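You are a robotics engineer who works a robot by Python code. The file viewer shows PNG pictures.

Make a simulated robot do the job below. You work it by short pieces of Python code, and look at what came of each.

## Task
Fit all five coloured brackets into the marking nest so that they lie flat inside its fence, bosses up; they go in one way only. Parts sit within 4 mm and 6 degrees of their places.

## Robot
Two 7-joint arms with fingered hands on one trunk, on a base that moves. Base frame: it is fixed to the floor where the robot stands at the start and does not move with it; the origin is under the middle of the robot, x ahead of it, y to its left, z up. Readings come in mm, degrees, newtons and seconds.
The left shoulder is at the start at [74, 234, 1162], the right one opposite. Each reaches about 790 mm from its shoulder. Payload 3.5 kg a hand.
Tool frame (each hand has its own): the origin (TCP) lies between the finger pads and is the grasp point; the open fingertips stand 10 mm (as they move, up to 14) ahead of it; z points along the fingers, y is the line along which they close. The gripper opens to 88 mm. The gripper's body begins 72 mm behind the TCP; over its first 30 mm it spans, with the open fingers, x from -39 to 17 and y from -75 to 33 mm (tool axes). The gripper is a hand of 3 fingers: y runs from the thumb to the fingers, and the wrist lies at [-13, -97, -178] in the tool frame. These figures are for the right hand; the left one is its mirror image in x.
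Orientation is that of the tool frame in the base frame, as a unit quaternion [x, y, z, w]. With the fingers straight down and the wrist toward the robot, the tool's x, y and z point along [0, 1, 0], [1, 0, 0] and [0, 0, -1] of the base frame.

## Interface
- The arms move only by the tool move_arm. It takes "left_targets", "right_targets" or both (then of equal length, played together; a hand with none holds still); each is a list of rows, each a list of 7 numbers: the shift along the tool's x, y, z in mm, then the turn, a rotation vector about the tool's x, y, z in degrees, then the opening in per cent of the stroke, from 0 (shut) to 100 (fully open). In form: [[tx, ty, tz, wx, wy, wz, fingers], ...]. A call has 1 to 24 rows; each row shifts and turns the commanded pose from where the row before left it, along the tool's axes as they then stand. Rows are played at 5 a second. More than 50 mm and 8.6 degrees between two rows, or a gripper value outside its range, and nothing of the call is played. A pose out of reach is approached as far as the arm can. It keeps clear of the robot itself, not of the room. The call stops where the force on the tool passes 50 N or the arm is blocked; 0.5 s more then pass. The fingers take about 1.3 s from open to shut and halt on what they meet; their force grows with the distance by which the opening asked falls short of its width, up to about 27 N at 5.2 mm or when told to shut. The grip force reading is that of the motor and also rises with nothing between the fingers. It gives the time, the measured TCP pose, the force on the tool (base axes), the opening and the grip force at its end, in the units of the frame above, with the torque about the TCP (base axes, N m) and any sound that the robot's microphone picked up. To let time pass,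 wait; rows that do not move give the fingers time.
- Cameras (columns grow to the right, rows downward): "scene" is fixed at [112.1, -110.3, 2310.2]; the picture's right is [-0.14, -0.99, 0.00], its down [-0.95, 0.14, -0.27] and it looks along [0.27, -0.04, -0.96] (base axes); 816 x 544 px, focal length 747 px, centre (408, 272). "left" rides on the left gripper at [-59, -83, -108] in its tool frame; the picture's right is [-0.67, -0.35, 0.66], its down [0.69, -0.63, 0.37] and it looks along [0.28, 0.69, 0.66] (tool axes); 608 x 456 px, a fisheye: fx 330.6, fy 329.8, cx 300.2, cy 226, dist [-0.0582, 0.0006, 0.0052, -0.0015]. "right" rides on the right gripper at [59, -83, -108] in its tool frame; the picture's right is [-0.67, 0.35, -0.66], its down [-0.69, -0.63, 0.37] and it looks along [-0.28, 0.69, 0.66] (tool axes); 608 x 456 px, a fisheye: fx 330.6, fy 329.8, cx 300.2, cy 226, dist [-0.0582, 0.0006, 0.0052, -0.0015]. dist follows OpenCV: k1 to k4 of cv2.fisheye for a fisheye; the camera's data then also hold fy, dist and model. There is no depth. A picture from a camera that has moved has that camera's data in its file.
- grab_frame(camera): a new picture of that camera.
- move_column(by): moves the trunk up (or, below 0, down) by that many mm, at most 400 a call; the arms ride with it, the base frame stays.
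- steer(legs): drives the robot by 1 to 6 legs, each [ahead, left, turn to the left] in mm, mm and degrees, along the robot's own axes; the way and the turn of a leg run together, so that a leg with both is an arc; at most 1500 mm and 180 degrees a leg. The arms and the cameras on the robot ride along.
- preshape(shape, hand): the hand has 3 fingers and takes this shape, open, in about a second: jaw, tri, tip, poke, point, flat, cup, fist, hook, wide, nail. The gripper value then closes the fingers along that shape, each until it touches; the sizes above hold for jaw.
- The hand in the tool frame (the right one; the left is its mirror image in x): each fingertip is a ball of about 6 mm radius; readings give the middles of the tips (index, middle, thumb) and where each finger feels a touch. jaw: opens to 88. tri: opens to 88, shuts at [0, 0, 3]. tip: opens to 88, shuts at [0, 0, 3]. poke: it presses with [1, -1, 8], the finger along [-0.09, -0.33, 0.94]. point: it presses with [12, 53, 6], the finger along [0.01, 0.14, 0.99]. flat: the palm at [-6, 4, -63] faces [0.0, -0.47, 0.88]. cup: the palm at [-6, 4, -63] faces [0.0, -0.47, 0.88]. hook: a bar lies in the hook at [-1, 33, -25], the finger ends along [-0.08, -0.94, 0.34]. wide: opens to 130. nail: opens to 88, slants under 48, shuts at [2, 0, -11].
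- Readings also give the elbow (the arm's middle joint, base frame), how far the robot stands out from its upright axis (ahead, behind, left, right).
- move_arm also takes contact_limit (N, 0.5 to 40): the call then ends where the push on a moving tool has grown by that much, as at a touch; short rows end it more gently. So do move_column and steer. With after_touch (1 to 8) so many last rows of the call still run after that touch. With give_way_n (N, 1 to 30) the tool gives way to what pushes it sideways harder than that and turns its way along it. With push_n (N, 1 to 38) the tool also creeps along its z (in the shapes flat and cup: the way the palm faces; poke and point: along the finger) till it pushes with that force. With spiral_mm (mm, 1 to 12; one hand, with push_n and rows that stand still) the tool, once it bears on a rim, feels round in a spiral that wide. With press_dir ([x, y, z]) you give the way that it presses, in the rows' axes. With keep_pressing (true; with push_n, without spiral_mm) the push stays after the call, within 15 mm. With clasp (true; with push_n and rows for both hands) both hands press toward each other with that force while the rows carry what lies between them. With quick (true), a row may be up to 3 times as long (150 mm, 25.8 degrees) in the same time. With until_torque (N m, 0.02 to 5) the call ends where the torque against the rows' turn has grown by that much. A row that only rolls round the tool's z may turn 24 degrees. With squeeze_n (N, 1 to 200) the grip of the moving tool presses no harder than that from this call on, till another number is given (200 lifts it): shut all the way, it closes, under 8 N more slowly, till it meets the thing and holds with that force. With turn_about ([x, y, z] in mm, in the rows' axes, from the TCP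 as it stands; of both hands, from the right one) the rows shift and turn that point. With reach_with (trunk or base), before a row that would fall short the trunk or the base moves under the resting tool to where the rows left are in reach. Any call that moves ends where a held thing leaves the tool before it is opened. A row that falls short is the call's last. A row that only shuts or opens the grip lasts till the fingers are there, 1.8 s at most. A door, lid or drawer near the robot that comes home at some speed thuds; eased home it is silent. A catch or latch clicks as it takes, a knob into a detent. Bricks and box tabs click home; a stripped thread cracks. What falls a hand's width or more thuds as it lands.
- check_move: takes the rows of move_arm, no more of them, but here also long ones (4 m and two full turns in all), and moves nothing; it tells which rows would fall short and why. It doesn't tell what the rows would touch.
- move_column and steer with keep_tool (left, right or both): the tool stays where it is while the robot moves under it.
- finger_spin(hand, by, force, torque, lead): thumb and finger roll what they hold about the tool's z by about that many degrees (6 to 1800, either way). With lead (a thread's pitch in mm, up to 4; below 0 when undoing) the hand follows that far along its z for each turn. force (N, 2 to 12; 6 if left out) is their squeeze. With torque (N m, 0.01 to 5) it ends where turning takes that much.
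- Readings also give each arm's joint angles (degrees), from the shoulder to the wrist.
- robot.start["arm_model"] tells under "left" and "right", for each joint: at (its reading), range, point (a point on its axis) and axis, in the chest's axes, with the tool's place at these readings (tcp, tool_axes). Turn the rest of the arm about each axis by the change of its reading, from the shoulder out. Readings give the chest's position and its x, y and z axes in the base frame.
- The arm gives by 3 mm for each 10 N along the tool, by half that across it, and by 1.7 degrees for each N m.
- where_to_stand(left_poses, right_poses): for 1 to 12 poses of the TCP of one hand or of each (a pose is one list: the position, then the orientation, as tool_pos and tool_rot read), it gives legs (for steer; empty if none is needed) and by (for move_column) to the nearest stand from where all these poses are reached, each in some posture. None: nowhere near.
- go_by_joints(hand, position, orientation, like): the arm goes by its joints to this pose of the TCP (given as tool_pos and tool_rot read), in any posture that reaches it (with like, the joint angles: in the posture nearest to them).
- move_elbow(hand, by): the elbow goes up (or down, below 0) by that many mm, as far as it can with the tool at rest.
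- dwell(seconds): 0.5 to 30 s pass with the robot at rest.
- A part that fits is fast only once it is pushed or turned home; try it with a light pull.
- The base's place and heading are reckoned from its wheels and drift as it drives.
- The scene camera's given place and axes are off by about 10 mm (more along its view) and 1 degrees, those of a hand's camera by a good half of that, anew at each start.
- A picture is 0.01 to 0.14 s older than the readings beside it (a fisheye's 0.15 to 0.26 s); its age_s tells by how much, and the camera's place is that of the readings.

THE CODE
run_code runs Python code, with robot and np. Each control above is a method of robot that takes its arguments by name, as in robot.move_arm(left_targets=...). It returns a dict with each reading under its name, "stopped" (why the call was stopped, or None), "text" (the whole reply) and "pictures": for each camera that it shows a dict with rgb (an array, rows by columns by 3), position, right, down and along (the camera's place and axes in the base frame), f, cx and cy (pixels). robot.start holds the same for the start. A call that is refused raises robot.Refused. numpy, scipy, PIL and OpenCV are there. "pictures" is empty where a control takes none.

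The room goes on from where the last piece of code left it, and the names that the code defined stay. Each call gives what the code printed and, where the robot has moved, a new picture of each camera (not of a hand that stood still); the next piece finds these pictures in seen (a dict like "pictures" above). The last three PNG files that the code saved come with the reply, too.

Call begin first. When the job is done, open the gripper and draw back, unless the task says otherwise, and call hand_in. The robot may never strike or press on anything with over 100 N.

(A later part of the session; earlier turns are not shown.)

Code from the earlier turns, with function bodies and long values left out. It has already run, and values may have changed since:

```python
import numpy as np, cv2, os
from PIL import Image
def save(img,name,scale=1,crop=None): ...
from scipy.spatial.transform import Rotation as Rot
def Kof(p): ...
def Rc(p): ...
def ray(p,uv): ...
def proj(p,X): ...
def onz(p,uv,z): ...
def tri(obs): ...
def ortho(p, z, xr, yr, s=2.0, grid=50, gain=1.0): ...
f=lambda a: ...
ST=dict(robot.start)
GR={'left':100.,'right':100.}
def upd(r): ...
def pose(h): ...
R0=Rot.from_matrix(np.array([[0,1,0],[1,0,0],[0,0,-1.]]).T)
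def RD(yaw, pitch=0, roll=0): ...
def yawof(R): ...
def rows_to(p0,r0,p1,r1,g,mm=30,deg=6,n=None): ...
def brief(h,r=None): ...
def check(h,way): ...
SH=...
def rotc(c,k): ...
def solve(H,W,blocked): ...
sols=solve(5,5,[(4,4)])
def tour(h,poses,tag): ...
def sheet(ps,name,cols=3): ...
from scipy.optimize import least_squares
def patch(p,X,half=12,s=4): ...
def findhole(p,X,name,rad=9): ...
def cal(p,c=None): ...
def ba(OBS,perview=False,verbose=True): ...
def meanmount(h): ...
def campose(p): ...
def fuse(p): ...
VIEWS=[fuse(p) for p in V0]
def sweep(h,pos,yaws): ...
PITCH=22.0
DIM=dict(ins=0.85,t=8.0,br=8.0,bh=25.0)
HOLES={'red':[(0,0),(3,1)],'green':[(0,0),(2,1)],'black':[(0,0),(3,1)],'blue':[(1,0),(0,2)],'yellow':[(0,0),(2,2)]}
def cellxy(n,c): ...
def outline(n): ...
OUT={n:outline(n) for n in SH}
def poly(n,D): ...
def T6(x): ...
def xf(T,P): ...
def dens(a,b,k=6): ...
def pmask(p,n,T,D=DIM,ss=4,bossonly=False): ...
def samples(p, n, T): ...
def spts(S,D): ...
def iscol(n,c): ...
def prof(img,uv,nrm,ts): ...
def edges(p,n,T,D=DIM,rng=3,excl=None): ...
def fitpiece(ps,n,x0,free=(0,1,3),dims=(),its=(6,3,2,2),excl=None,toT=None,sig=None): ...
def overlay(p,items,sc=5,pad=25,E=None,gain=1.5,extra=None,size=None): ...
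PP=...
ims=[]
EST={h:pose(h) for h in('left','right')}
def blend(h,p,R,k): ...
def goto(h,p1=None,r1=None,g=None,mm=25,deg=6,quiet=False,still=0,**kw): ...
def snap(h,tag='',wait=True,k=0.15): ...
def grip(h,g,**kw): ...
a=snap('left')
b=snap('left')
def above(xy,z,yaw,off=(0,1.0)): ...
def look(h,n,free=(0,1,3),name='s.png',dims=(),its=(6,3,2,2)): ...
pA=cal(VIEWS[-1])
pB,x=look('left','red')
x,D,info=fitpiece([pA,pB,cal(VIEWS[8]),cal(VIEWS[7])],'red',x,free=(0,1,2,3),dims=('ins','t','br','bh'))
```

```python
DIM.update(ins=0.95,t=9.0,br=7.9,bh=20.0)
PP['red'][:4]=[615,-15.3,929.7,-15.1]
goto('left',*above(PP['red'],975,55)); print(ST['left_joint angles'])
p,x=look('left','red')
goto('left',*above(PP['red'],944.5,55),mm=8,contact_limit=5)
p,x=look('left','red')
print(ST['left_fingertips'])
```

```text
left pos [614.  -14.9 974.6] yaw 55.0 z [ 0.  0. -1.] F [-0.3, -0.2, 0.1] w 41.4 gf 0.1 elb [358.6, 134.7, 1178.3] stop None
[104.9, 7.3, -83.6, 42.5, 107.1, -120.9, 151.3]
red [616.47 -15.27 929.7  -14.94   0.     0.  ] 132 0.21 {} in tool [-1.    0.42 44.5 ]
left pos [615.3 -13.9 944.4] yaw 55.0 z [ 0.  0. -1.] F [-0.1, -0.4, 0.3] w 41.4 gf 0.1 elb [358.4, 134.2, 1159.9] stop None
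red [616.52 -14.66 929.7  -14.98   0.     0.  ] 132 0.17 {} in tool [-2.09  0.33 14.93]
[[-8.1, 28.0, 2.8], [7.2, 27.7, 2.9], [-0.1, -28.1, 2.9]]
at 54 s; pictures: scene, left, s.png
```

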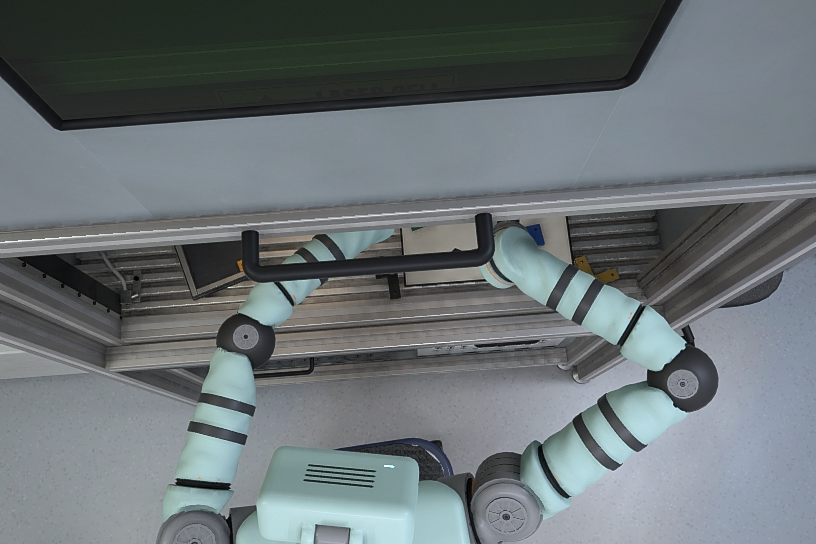

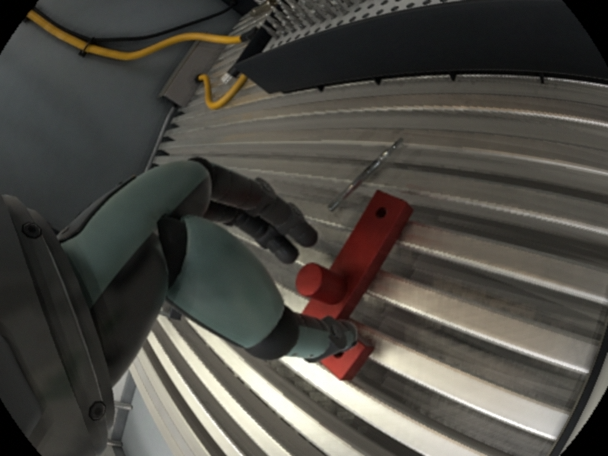

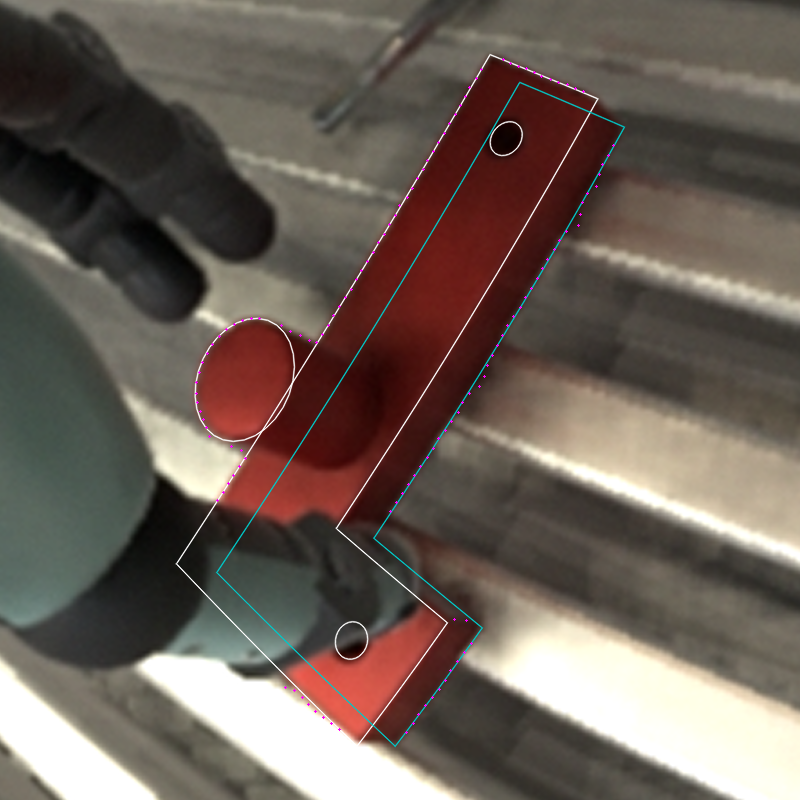

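```python
def nudge(h,d,**kw):
    p0,r0=EST[h]; return goto(h,p0+r0.apply(d),r0,**kw)
def inhand(p,n,x0,free=(0,1,2,3,4,5),sig=(2,2,2,3,1.5,1.5),its=(5,3,2,2),name='s.png',show=True):
    # piece pose in the upright hand frame (x along tool y, y along tool x, z up)
    ps=p if isinstance(p,list) else [p]
    def toT(p,x):
        t,R=T6(x); H=p['R']*R0.inv(); return p['tcp']+H.apply(t),H*R
    x,D,info=fitpiece(ps,n,x0,free=free,toT=toT,sig=sig,its=its)
    if show:
        print('in hand',n,x,info['n'],info['mad'])
        Image.fromarray(overlay(ps[-1],[(n,toT(ps[-1],x))],E=info['E'][-1],size=800,pad=15)).save(name)
    return x
nudge('left',[-1.7,0,0])
grip('left',25)
r=grip('left',0,squeeze_n=18)
print(r['text'])
p=snap('left'); IH=inhand(p,'red',[0.5,0,-14.8,-70,0,0],name='a.png')
goto('left',EST['left'][0]+[0,0,25],mm=8)
p=snap('left'); IH=inhand(p,'red',IH,name='b.png')
```

```text
left pos [615.1 -14.  945.3] yaw 55.2 z [ 0.  0. -1.] F [0.3, -0.4, -0.1] w 41.4 gf 0.1 elb [357.9, 133.6, 1161.2] stop None
left w 20.4 gf 0.0 tips [[-7.0, 15.4, 3.6], [6.9, 16.6, 3.4], [0.5, -17.4, 3.6]] F [0.7, 0.1, 0.6] None {}
left w 9.4 gf 18.2 tips [[-8.6, 11.4, 3.4], [8.5, 11.7, 3.4], [0.1, -8.6, 2.0]] F [-0.6, -0.7, -0.7] None {'left_touch': [[-6.4, 9.0, 3.6], [5.3, 7.7, 3.8], [-0.7, -5.2, 2.5]]}
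clock: 57.1
left_tool_pos: [615.1, -14.2, 945.1]
left_tool_rot: [0.301, 0.954, 0.001, 0.0]
left_ft_force: [-0.6, -0.7, -0.7]
left_mean force: [-0.07, 0.31, -0.01]
left_moment: [0.01, -0.02, 0.0]
left_gripper_width: 9.4
left_finger_force: 18.2
left_shape: tri
left_fingertips: [[-8.6, 11.4, 3.4], [8.5, 11.7, 3.4], [0.1, -8.6, 2.0]]
left_touch: [[-6.4, 9.0, 3.6], [5.3, 7.7, 3.8], [-0.7, -5.2, 2.5]]
left_joint angles: [102.0, 5.9, -84.5, 41.4, 103.6, -117.5, 150.4]
left_elbow: [357.9, 133.6, 1161.2]
right_tool_pos: [501.7, -301.3, 1100.6]
right_tool_rot: [0.818, 0.575, 0.003, 0.001]
right_ft_force: [-0.2, -0.4, 0.7]
right_mean force: [0.26, 0.16, -0.06]
right_moment: [-0.03, 0.04, 0.01]
right_gripper_width: 87.4
right_finger_force: 0.1
right_shape: jaw
right_fingertips: [[5.1, 49.5, 1.8], [-8.5, 50.6, 3.0], [0.6, -50.6, 0.7]]
right_joint angles: [126.6, 88.8, -105.5, 118.7, -126.4, 85.0, -127.8]
right_elbow: [193.3, -476.6, 1304.2]
left joints allow a turn about the tool's z of: [150.0, -10.0]
trunk travel left (down, up): [-225.0, 230.0]
robot x, y, heading: [-1.7, 3.6, 0.2]
stands out: [649.0, 230.0, 309.0, 554.0]
chest position: [16.3, -1.3, 1148.0]
chest axes: [[0.9898, 0.0002, -0.1423], [0.0, 1.0, 0.0016], [0.1423, -0.0016, 0.9898]]
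in hand red [  3.07  -1.79 -14.62 -70.03  -3.95  -0.27] 146 0.18
left pos [615.1 -14.1 969.6] yaw 55.0 z [ 0.  0. -1.] F [0.6, 0.7, -0.6] w 9.2 gf 18.1 elb [358.4, 133.2, 1173.2] stop None
in hand red [  3.01  -1.79 -14.6  -69.25  -4.48  -0.09] 146 0.15
at 59 s; pictures: scene, left, a.png, b.png
```

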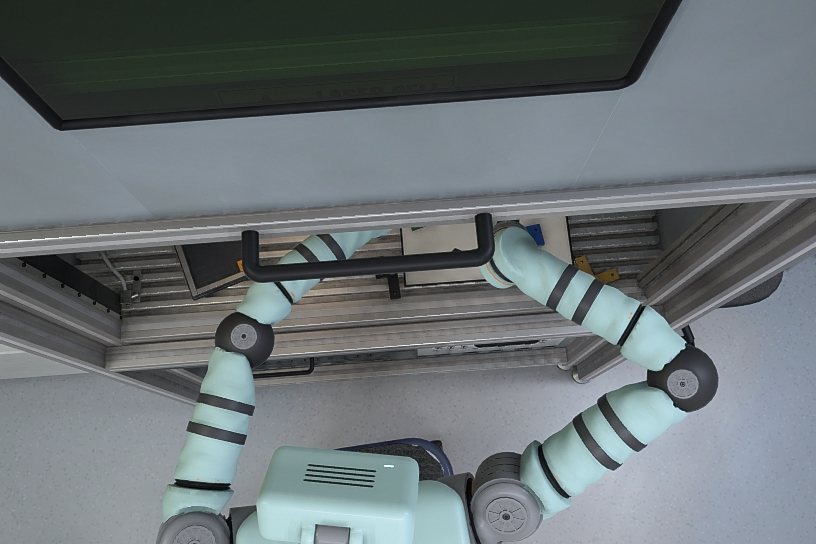

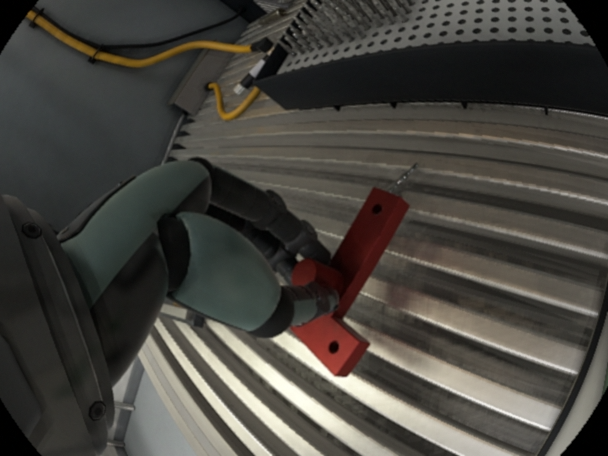

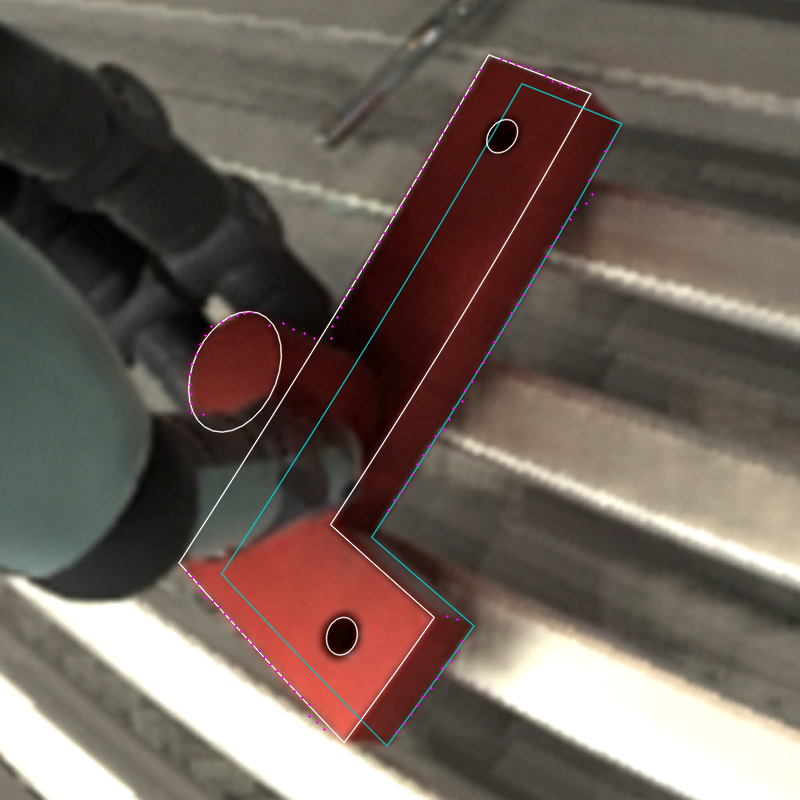

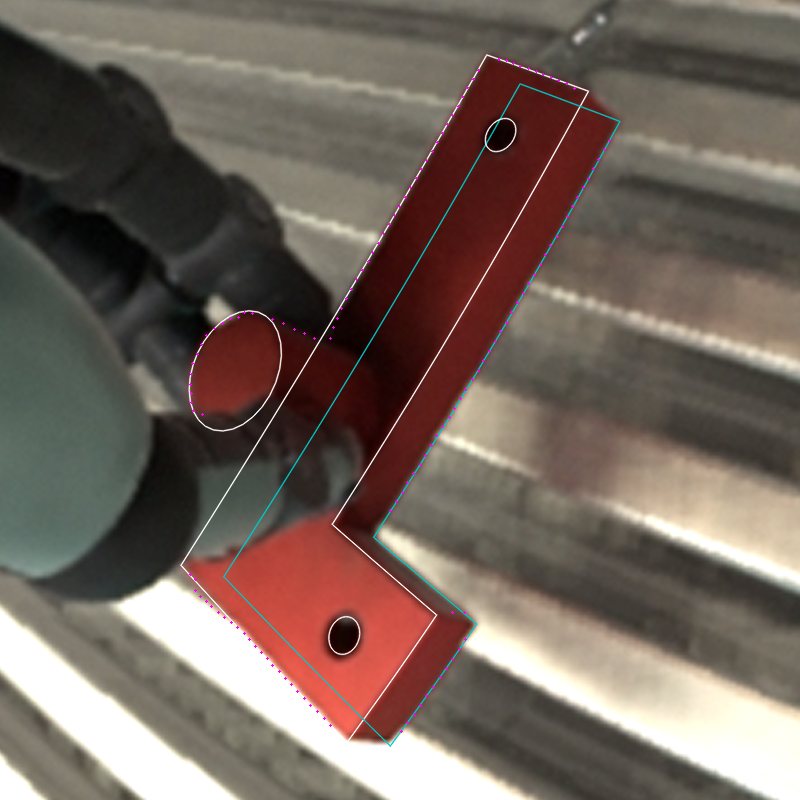

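```python
ims=[ortho(cal(VIEWS[i]),921,(330,630),(250,550),2,gain=1.4) for i in(0,9,11)]
ims+=[ortho(cal(VIEWS[i]),921,(290,590),(-700,-400),2,gain=1.4) for i in(2,12)]
q=dict(seen['right']); q['hand']='right'; ims.append(ortho(cal(q),921,(290,590),(-700,-400),2,gain=1.4))
sheet(ims,'s.png')
sc=seen['scene']; Image.fromarray(ortho(sc,921,(250,650),(-800,600),1.2)).save('a.png')
```

```text
at 59 s; pictures: s.png, a.png
```

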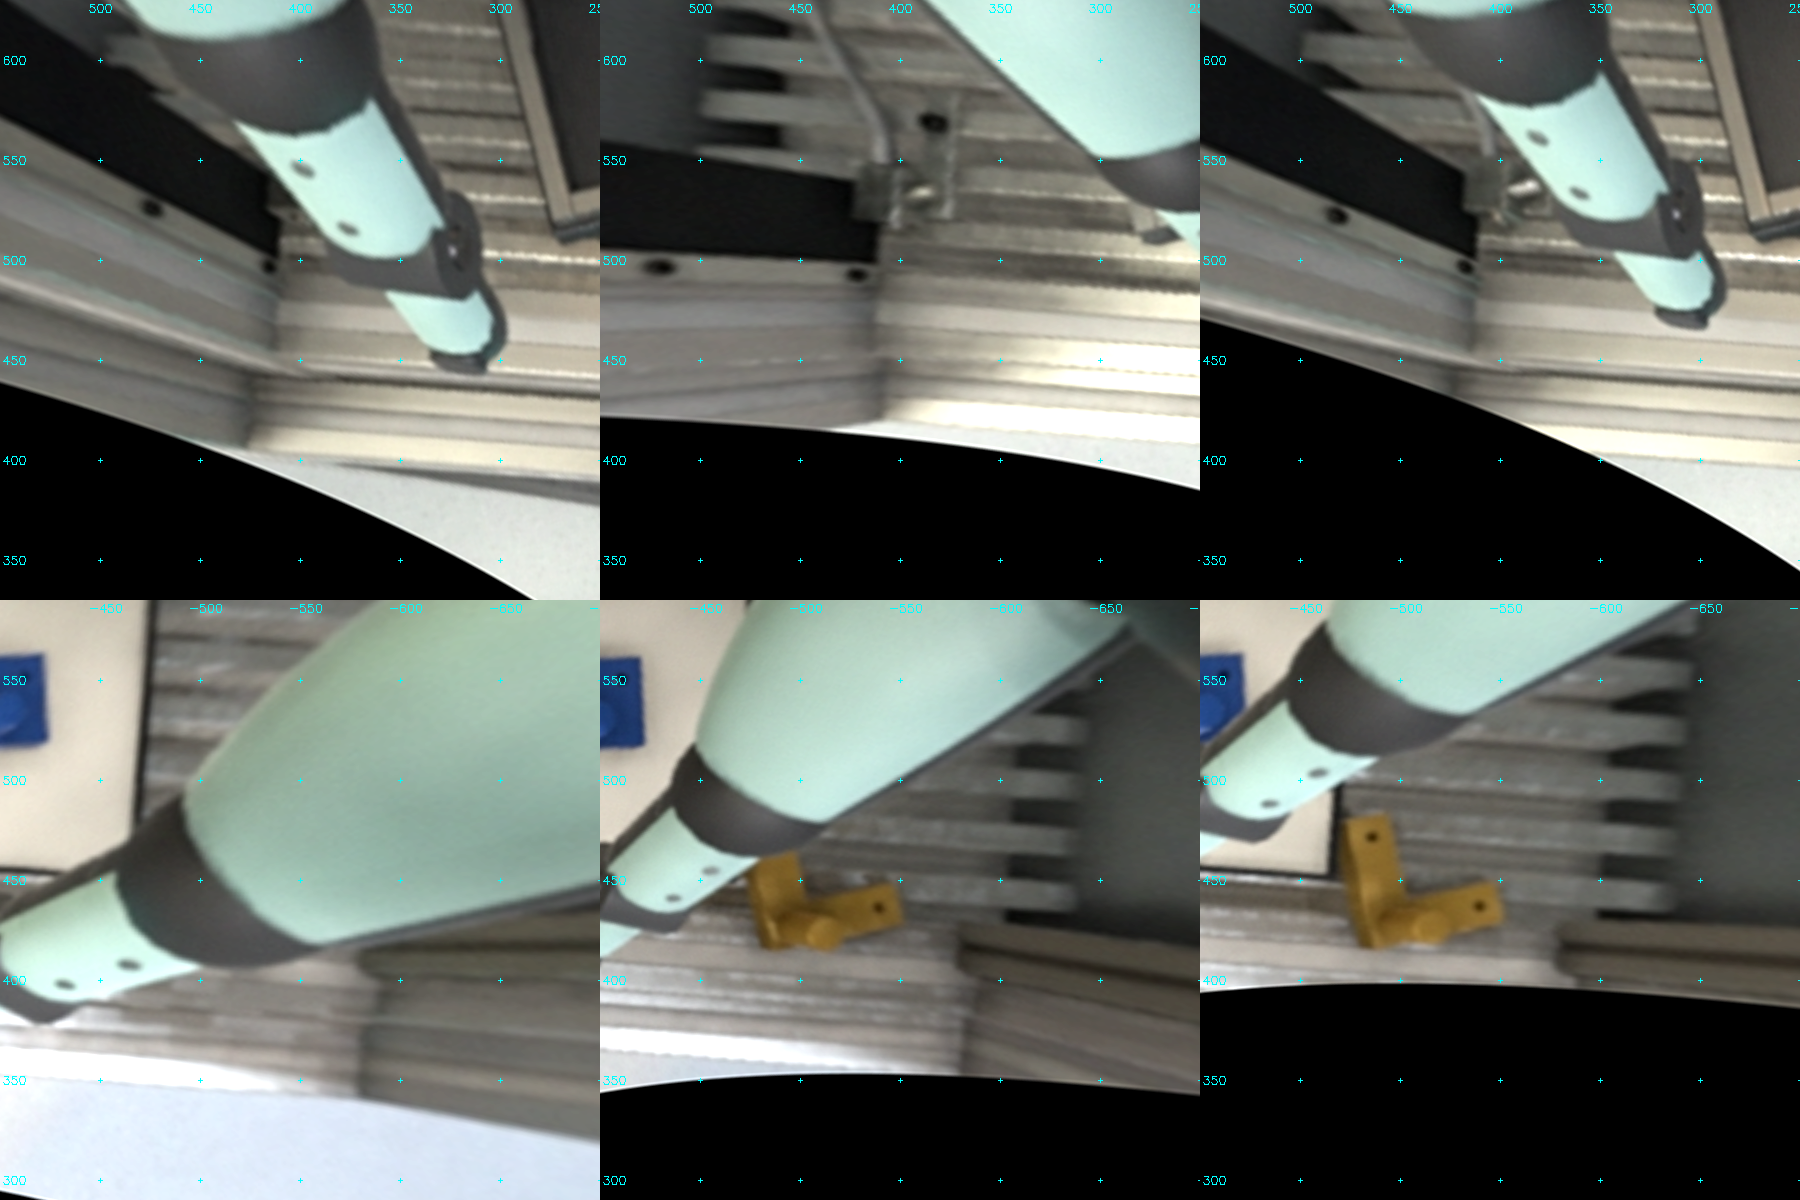

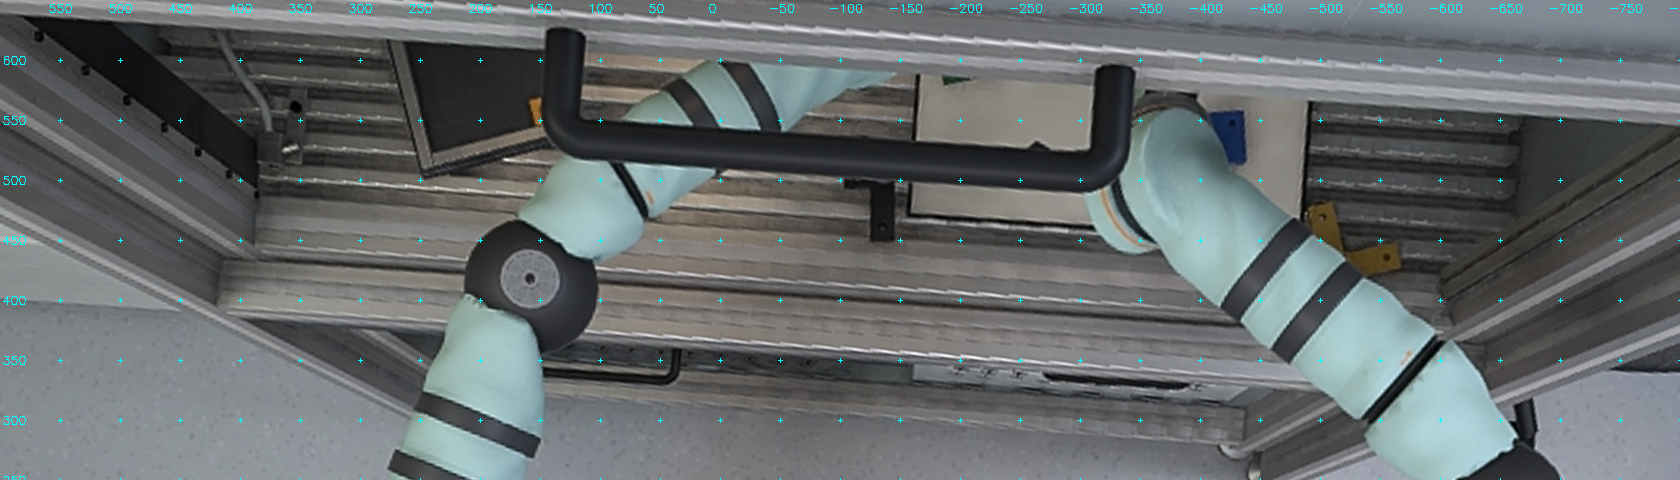

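```python
POSTS={'left':[(445,410),(400,445),(540,415)],'right':[(375,-578),(325,-610),(425,-575)]}
def clear(h):
    p,R=pose(h); w=p+R.apply([13 if h=='left' else -13,-97,-178]); e=np.array(ST[h+'_elbow']); out=[]
    for c in POSTS[h]:
        d=(w-e)[:2]; t=np.clip((np.array(c)-e[:2])@d/(d@d),0,1); out.append(np.linalg.norm(e[:2]+t*d-c))
    return round(float(min(out)))
def brief(h,r=None):
    p,R=pose(h)
    print(h,'pos',p.round(1),'yaw %.1f'%yawof(R),'z',R.apply([0,0,1]).round(3),'F',ST[h+'_ft_force'],'w',ST[h+'_gripper_width'],'gf',ST[h+'_finger_force'],'elb',ST[h+'_elbow'],'post',clear(h),'stop',ST.get('stopped'))
def hand_for(x,IH):
    t,R=T6(list(x[:4])+[0,0]); ti,Ri=T6(IH); H=R*Ri.inv()
    return t-H.apply(ti),H*R0
def piece_now(h,IH):
    p,R=EST[h]; H=R*R0.inv(); ti,Ri=T6(IH); Rp=H*Ri; xa=Rp.apply([1,0,0])
    return np.r_[p+H.apply(ti),np.degrees(np.arctan2(xa[1],xa[0])),0,0]
tg=[550,30,929.7,-104]
goto('left',*hand_for([550,30,965,-104],IH),mm=15,deg=5)
p=snap('left'); IH=inhand(p,'red',IH,name='b.png')
goto('left',*hand_for([550,30,934,-104],IH),mm=10)
r=goto('left',*hand_for([550,30,926,-104],IH),mm=1,contact_limit=3)
print(piece_now('left',IH)); print(r['text'][:400])
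p=snap('left'); IH2=inhand(p,'red',IH,name='a.png')
```

```text
left pos [546.2  34.5 980.5] yaw -35.0 z [ 0.08 -0.01 -1.  ] F [-0.1, 0.0, 0.0] w 9.9 gf 18.2 elb [347.7, 369.0, 1155.6] post 92 stop None
in hand red [  2.64  -1.66 -14.6  -69.    -4.85  -0.85] 145 0.11
left pos [546.9  33.3 948.4] yaw -35.2 z [ 0.08 -0.   -1.  ] F [0.3, -1.2, -0.9] w 9.9 gf 18.2 elb [344.1, 363.1, 1136.3] post 99 stop None
  ! off by 3.2 mm 0.4 deg stopped in row 7 (left hand): the force on the tool changed by as much as was asked; the commanded pose now lies on the row's line, as far along as the tool got
left pos [546.5  34.  943.3] yaw -35.0 z [ 0.08 -0.01 -1.  ] F [0.5, -0.1, 0.9] w 9.9 gf 17.8 elb [345.2, 366.0, 1133.3] post 96 stop stopped in row 7 (left hand): the force on the tool changed by as much as was asked; the commanded pose now lies on the row's line, as far along as the tool got
[ 548.88   31.04  928.86 -103.92    0.      0.  ]
clock: 67.4
left_tool_pos: [546.5, 34.0, 943.3]
left_tool_rot: [0.886, 0.462, 0.034, 0.021]
left_ft_force: [0.5, -0.1, 0.9]
left_moment: [0.0, 0.03, 0.02]
left_gripper_width: 9.9
left_finger_force: 17.8
left_shape: tri
left_fingertips: [[-7.1, 10.9, 3.4], [8.6, 10.1, 2.2], [0.3, -8.5, 1.8]]
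left_touch: [[-5.2, 8.2, 3.0], [4.8, 8.2, 4.2], [-0.3, -5.5, 2.5]]
left_joint angles: [82.8, 47.5, -71.7, 10
in hand red [  2.14  -1.46 -14.47 -69.33  -5.75  -0.9 ] 145 0.16
at 68 s; pictures: scene, left, b.png, a.png
```

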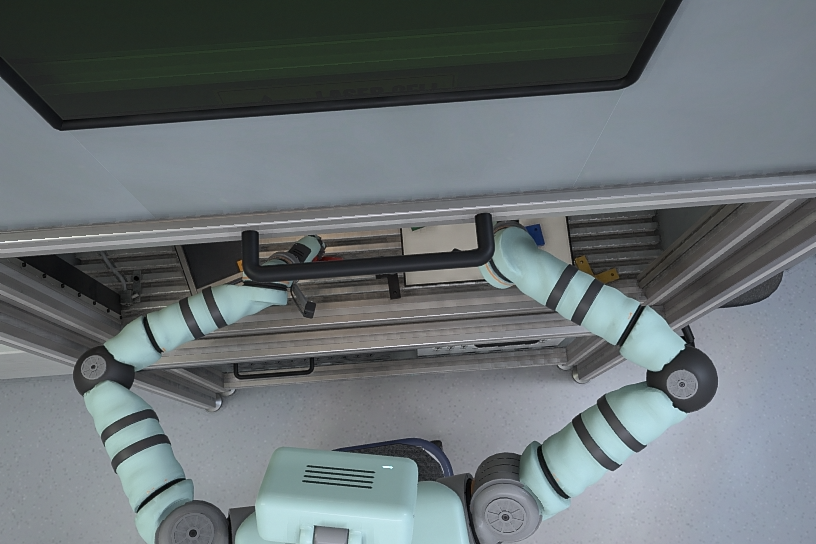

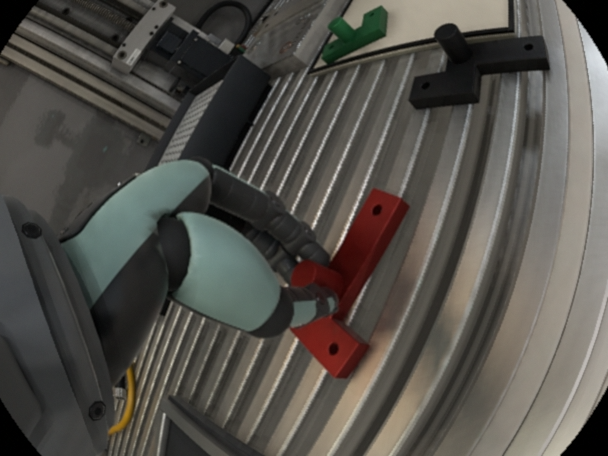

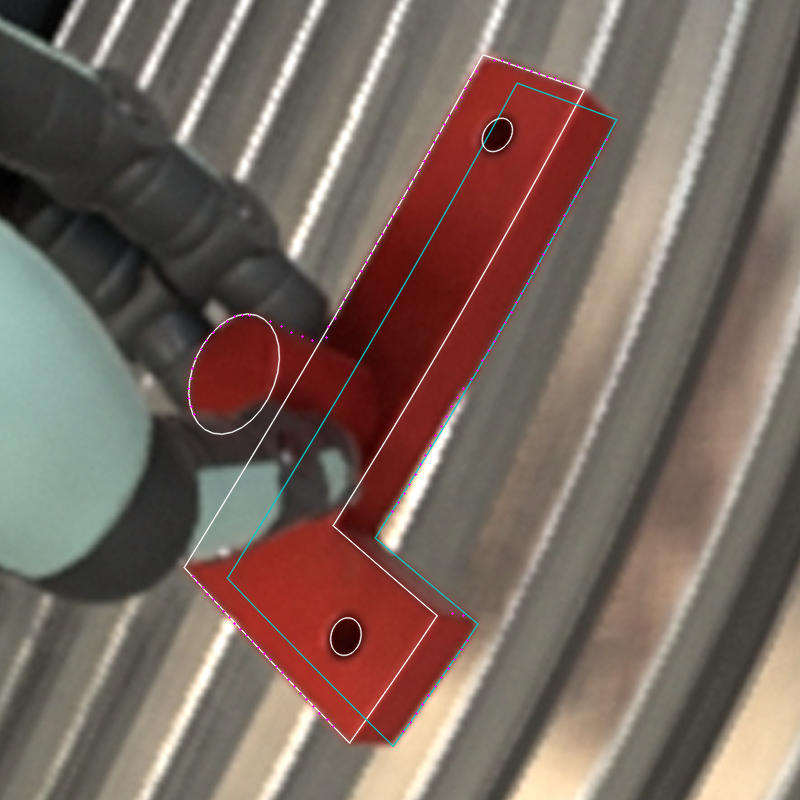

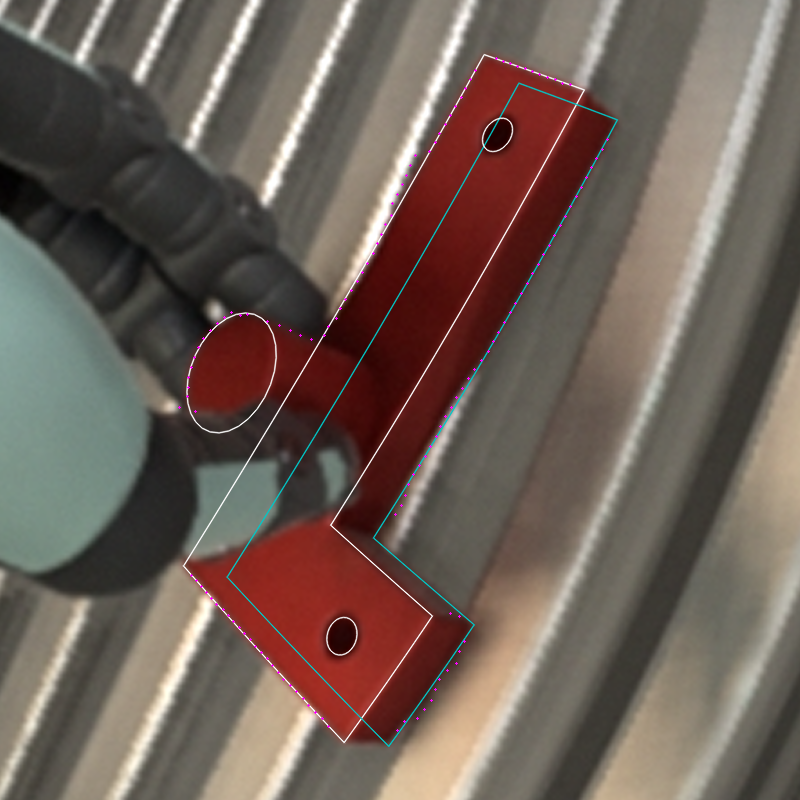

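```python
def release(h,g=42,up=35):
    grip(h,22); grip(h,g)
    goto(h,EST[h][0]+[0,0,up],mm=10)
def pick(h,n,yaw,sq=9,dz=14.0,g=48,off=(0,1.0)):
    z=PP[n][2]
    goto(h,*above(PP[n],z+42,yaw,off),g=g)
    p,x=look(h,n); PP[n][[0,1,3]]=x[[0,1,3]]
    r=goto(h,*above(PP[n],z+dz,yaw,off),mm=7,contact_limit=5)
    if r['stopped']: return None
    p,x=look(h,n,name='a.png'); e=p['R'].inv().apply(x[:3]-p['tcp'])
    d=np.array([e[0]-off[0],e[1]-off[1],0])
    if np.linalg.norm(d)>4: print('large offset',d); return None
    if np.linalg.norm(d)>.5: nudge(h,d,quiet=True)
    grip(h,25); grip(h,0,squeeze_n=sq)
    goto(h,EST[h][0]+[0,0,25],mm=6)
    p=snap(h); return inhand(p,n,[2,0,-dz,x[3]-yaw,0,0],sig=(2,2,2,3,3,3),name='b.png')
PP['red']=piece_now('left',IH); PP['red'][2]=929.5
release('left')
IH=pick('left','red',45)
```

```text
left w 19.3 gf 0.1 tips [[-6.5, 14.9, 3.4], [8.5, 15.3, 2.8], [-0.7, -15.3, 2.3]] F [0.3, 0.2, 0.7] None {}
left w 36.6 gf 0.0 tips [[-8.2, 23.9, 2.7], [7.8, 24.7, 2.8], [-0.1, -24.8, 2.2]] F [-0.2, 0.1, 0.2] None {}
left pos [547.4  33.6 980.3] yaw -35.0 z [ 0.09 -0.01 -1.  ] F [-0.6, 0.2, 0.4] w 36.7 gf 0.1 elb [346.1, 367.3, 1157.3] post 95 stop None
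left pos [550.1  29.8 971.4] yaw 45.1 z [ 0.01  0.   -1.  ] F [-0.1, 0.8, -0.3] w 41.3 gf 0.0 elb [373.0, 233.9, 1211.6] post 190 stop None
red [ 550.42   31.16  929.5  -106.43    0.      0.  ] 120 0.29 {} in tool [ 0.5  1.5 42.3]
left pos [549.3  29.5 945.1] yaw 45.0 z [ 0.    0.01 -1.  ] F [-0.2, 0.0, 0.7] w 41.3 gf 0.1 elb [376.6, 232.4, 1195.0] post 190 stop None
red [ 549.33   31.35  929.5  -105.75    0.      0.  ] 111 0.45 {} in tool [ 1.2   1.31 15.26]
left w 19.2 gf 0.0 tips [[-7.1, 14.9, 3.0], [8.7, 16.5, 3.3], [-0.8, -13.8, 2.1]] F [0.6, -0.5, -0.8] None {}
left w 10.2 gf 9.1 tips [[-6.8, 8.6, 2.6], [6.0, 11.2, 3.3], [0.2, -11.4, 1.5]] F [0.0, -0.6, -0.1] None {'left_touch': [[-4.4, 7.0, 2.5], [5.2, 7.7, 2.8], [-0.2, -6.1, 2.4]]}
left pos [548.8  31.  968.4] yaw 44.8 z [ 0.01  0.   -1.  ] F [0.3, 0.6, -0.6] w 9.0 gf 9.7 elb [374.0, 235.8, 1212.4] post 188 stop None
in hand red [   0.47   -0.22  -13.65 -148.22   -0.79   -5.33] 111 0.26
at 82 s; pictures: scene, left, s.png, a.png, b.png
```

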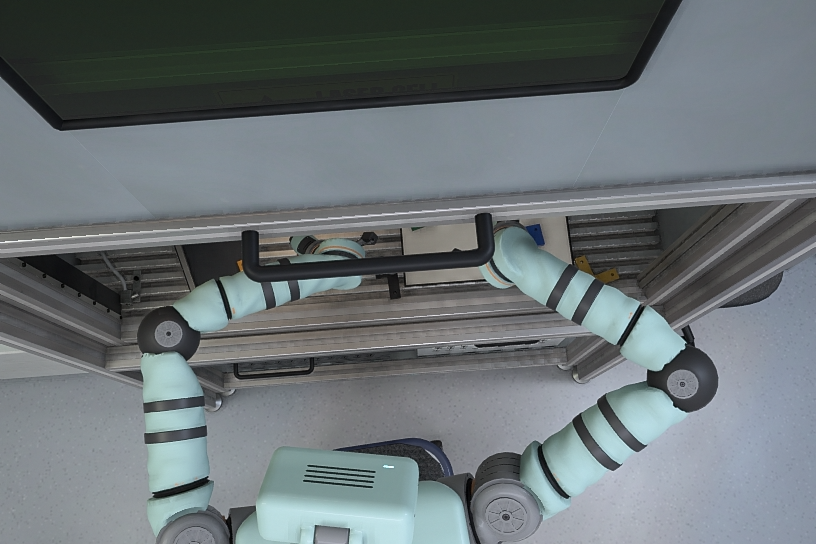

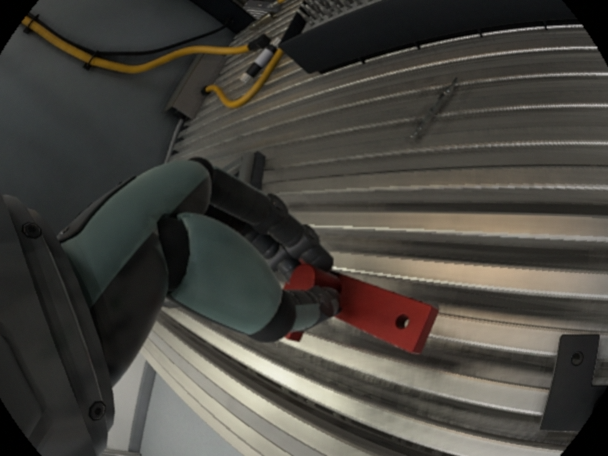

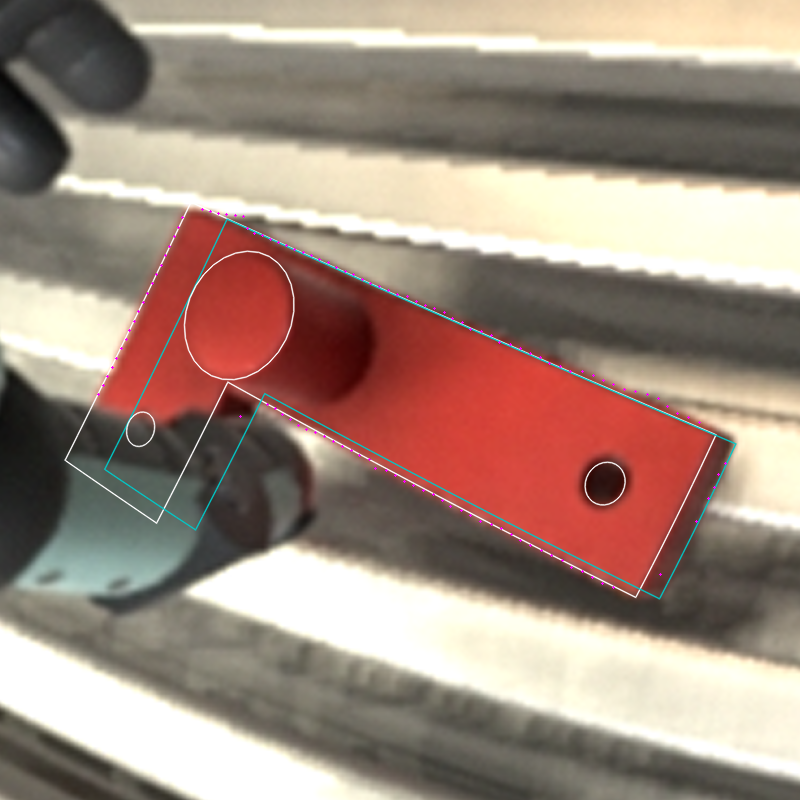

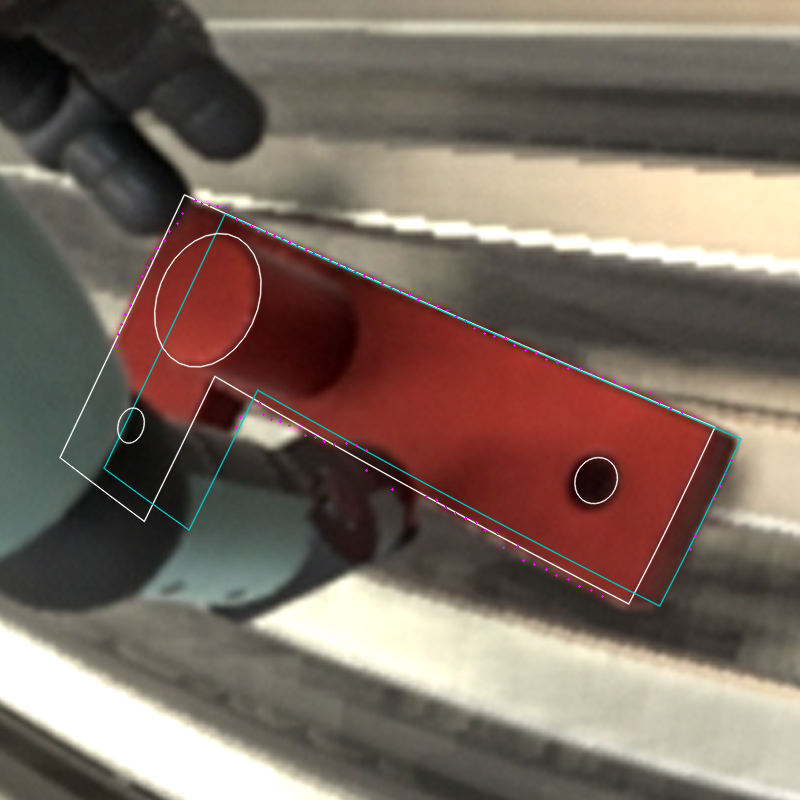

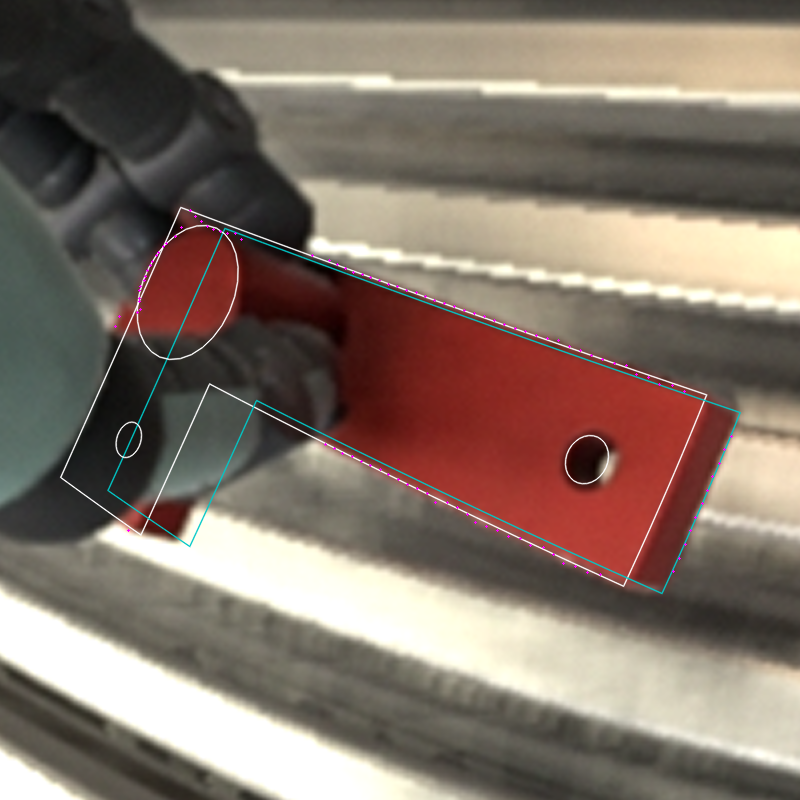

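```python
NEST=np.array([592.6,220.1,938.8,14.5,0,0])
SOL=sols[0]
def slot(n,d=(0,0),z=0.0,dyaw=0.0):
    k,cs,b=SOL[n]; T=T6(NEST)
    P=xf(T,[(2-b[0])*PITCH+d[0],(2-b[1])*PITCH+d[1],z])[0]
    return np.r_[P,NEST[3]+90*k+dyaw,0,0]
print({n:slot(n)[:4] for n in SOL})
upd(robot.preshape(shape='tri',hand='right')); grip('right',40)
hp,hR=hand_for(slot('red',z=35),IH); print(hp,yawof(hR))
goto('left',[550,31,hp[2]])
goto('left',(np.array([550,31,hp[2]])+hp)/2,RD(10),mm=15,deg=5)
goto('left',hp,hR,mm=15,deg=5)
check('right',[((600,-60,1030),RD(30,5)),((635,15,995),RD(45,10))])
```

```text
{'blue': array([629.69, 252.42, 938.8 , 194.5 ]), 'red': array([624.92, 183.01, 938.8 , 194.5 ]), 'black': array([592.6, 220.1, 938.8, 284.5]), 'yellow': array([555.51, 187.78, 938.8 , 104.5 ]), 'green': array([565.79, 235.89, 938.8 , 284.5 ])}
right w 35.4 gf 0.0 tips [[6.7, 24.2, 3.1], [-7.9, 23.2, 2.8], [0.4, -24.1, 1.4]] F [-0.2, -1.0, 0.7] None {'left_touch': [[-3.8, 5.8, 2.8], [5.8, 8.3, 3.5], [0.1, -7.4, 1.9]]}
[623.26 183.22 987.36] -17.367739854748137
left pos [549.8  31.7 987.5] yaw 45.0 z [ 0.  0. -1.] F [0.3, 0.4, -0.6] w 10.7 gf 8.9 elb [372.0, 237.5, 1223.3] post 187 stop None
left pos [587.3 107.5 987.7] yaw 10.1 z [ 0.   -0.01 -1.  ] F [0.2, 0.4, -0.5] w 9.5 gf 8.8 elb [350.0, 358.8, 1171.4] post 100 stop None
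left pos [624.  183.8 986.8] yaw -17.7 z [ 0.1   0.01 -0.99] F [0.1, 0.2, -0.9] w 10.0 gf 9.1 elb [312.4, 424.4, 1155.5] post 76 stop None
3 every row is in reach
right fingertips at the last pose, as now bent (base frame): [[647.0, 36.0, 996.0], [657.0, 25.0, 996.0], [619.0, -3.0, 988.0]]
at 89 s; pictures: scene, right, left
```

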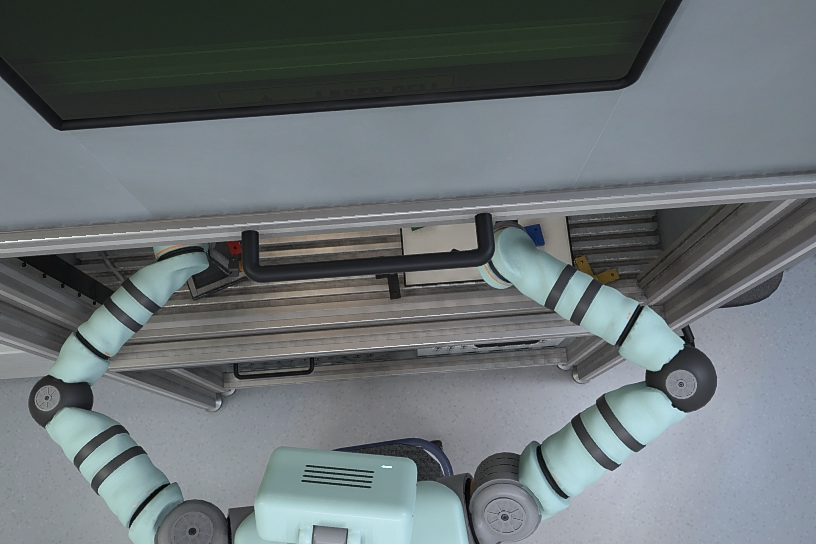

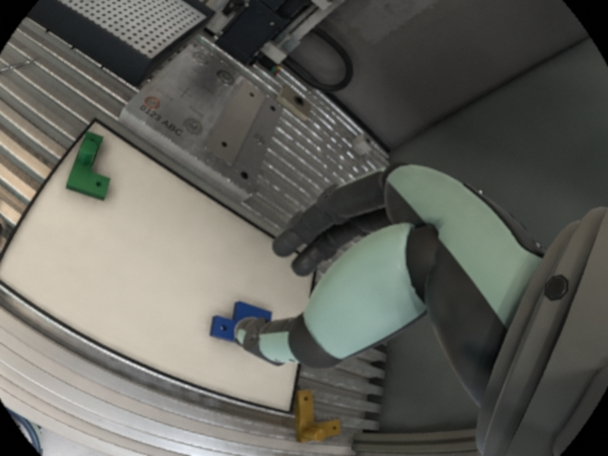

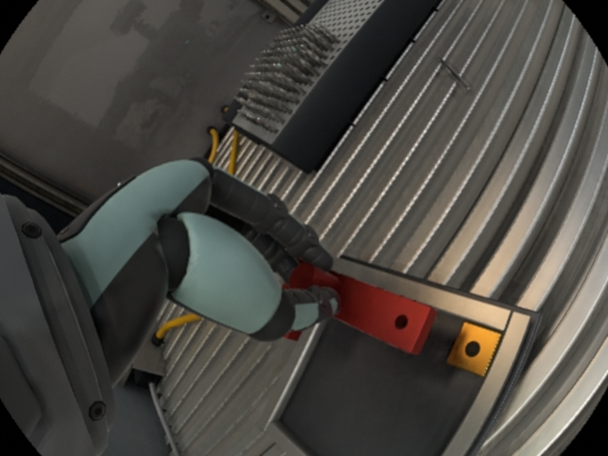

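```python
goto('right',(600,-80,1040),RD(25,5))
OBSPOSE=((630,5,995),RD(42,10))
goto('right',*OBSPOSE,mm=15,deg=5)
pR=snap('right','obs'); pL=snap('left','hov',wait=False)
def nestlines(W=55.5,fw=10,hf=9):
    T=T6(NEST); sq=lambda a,z:np.vstack([dens(np.array(u),np.array(v),12) for u,v in zip([(a,a,z),(-a,a,z),(-a,-a,z),(a,-a,z)],[(-a,a,z),(-a,-a,z),(a,-a,z),(a,a,z)])])
    return [xf(T,sq(W,0)),xf(T,sq(W+fw,0)),xf(T,sq(W,-hf)),xf(T,sq(10.2,0)+[-44,-44,0])]
def Tin(p,IH):
    t,R=T6(IH); H=p['R']*R0.inv(); return p['tcp']+H.apply(t),H*R
Tp=Tin(pL,IH)
sheet([overlay(p,[('red',Tp)],extra=nestlines(),size=900,pad=10) for p in(pL,pR)],'s.png',2)
```

```text
! off by 3.9 mm 0.5 deg None
right pos [ 598.7  -76.8 1041.8] yaw 25.4 z [ 0.08  0.04 -1.  ] F [-0.5, -0.1, -0.1] w 35.4 gf 0.0 elb [328.8, -360.7, 1266.8] post 222 stop None
right pos [632.2   2.9 994.9] yaw 42.1 z [ 0.13  0.12 -0.98] F [0.3, -0.3, -0.1] w 35.4 gf 0.1 elb [362.5, -312.3, 1209.7] post 266 stop None
at 95 s; pictures: scene, right, s.png
```

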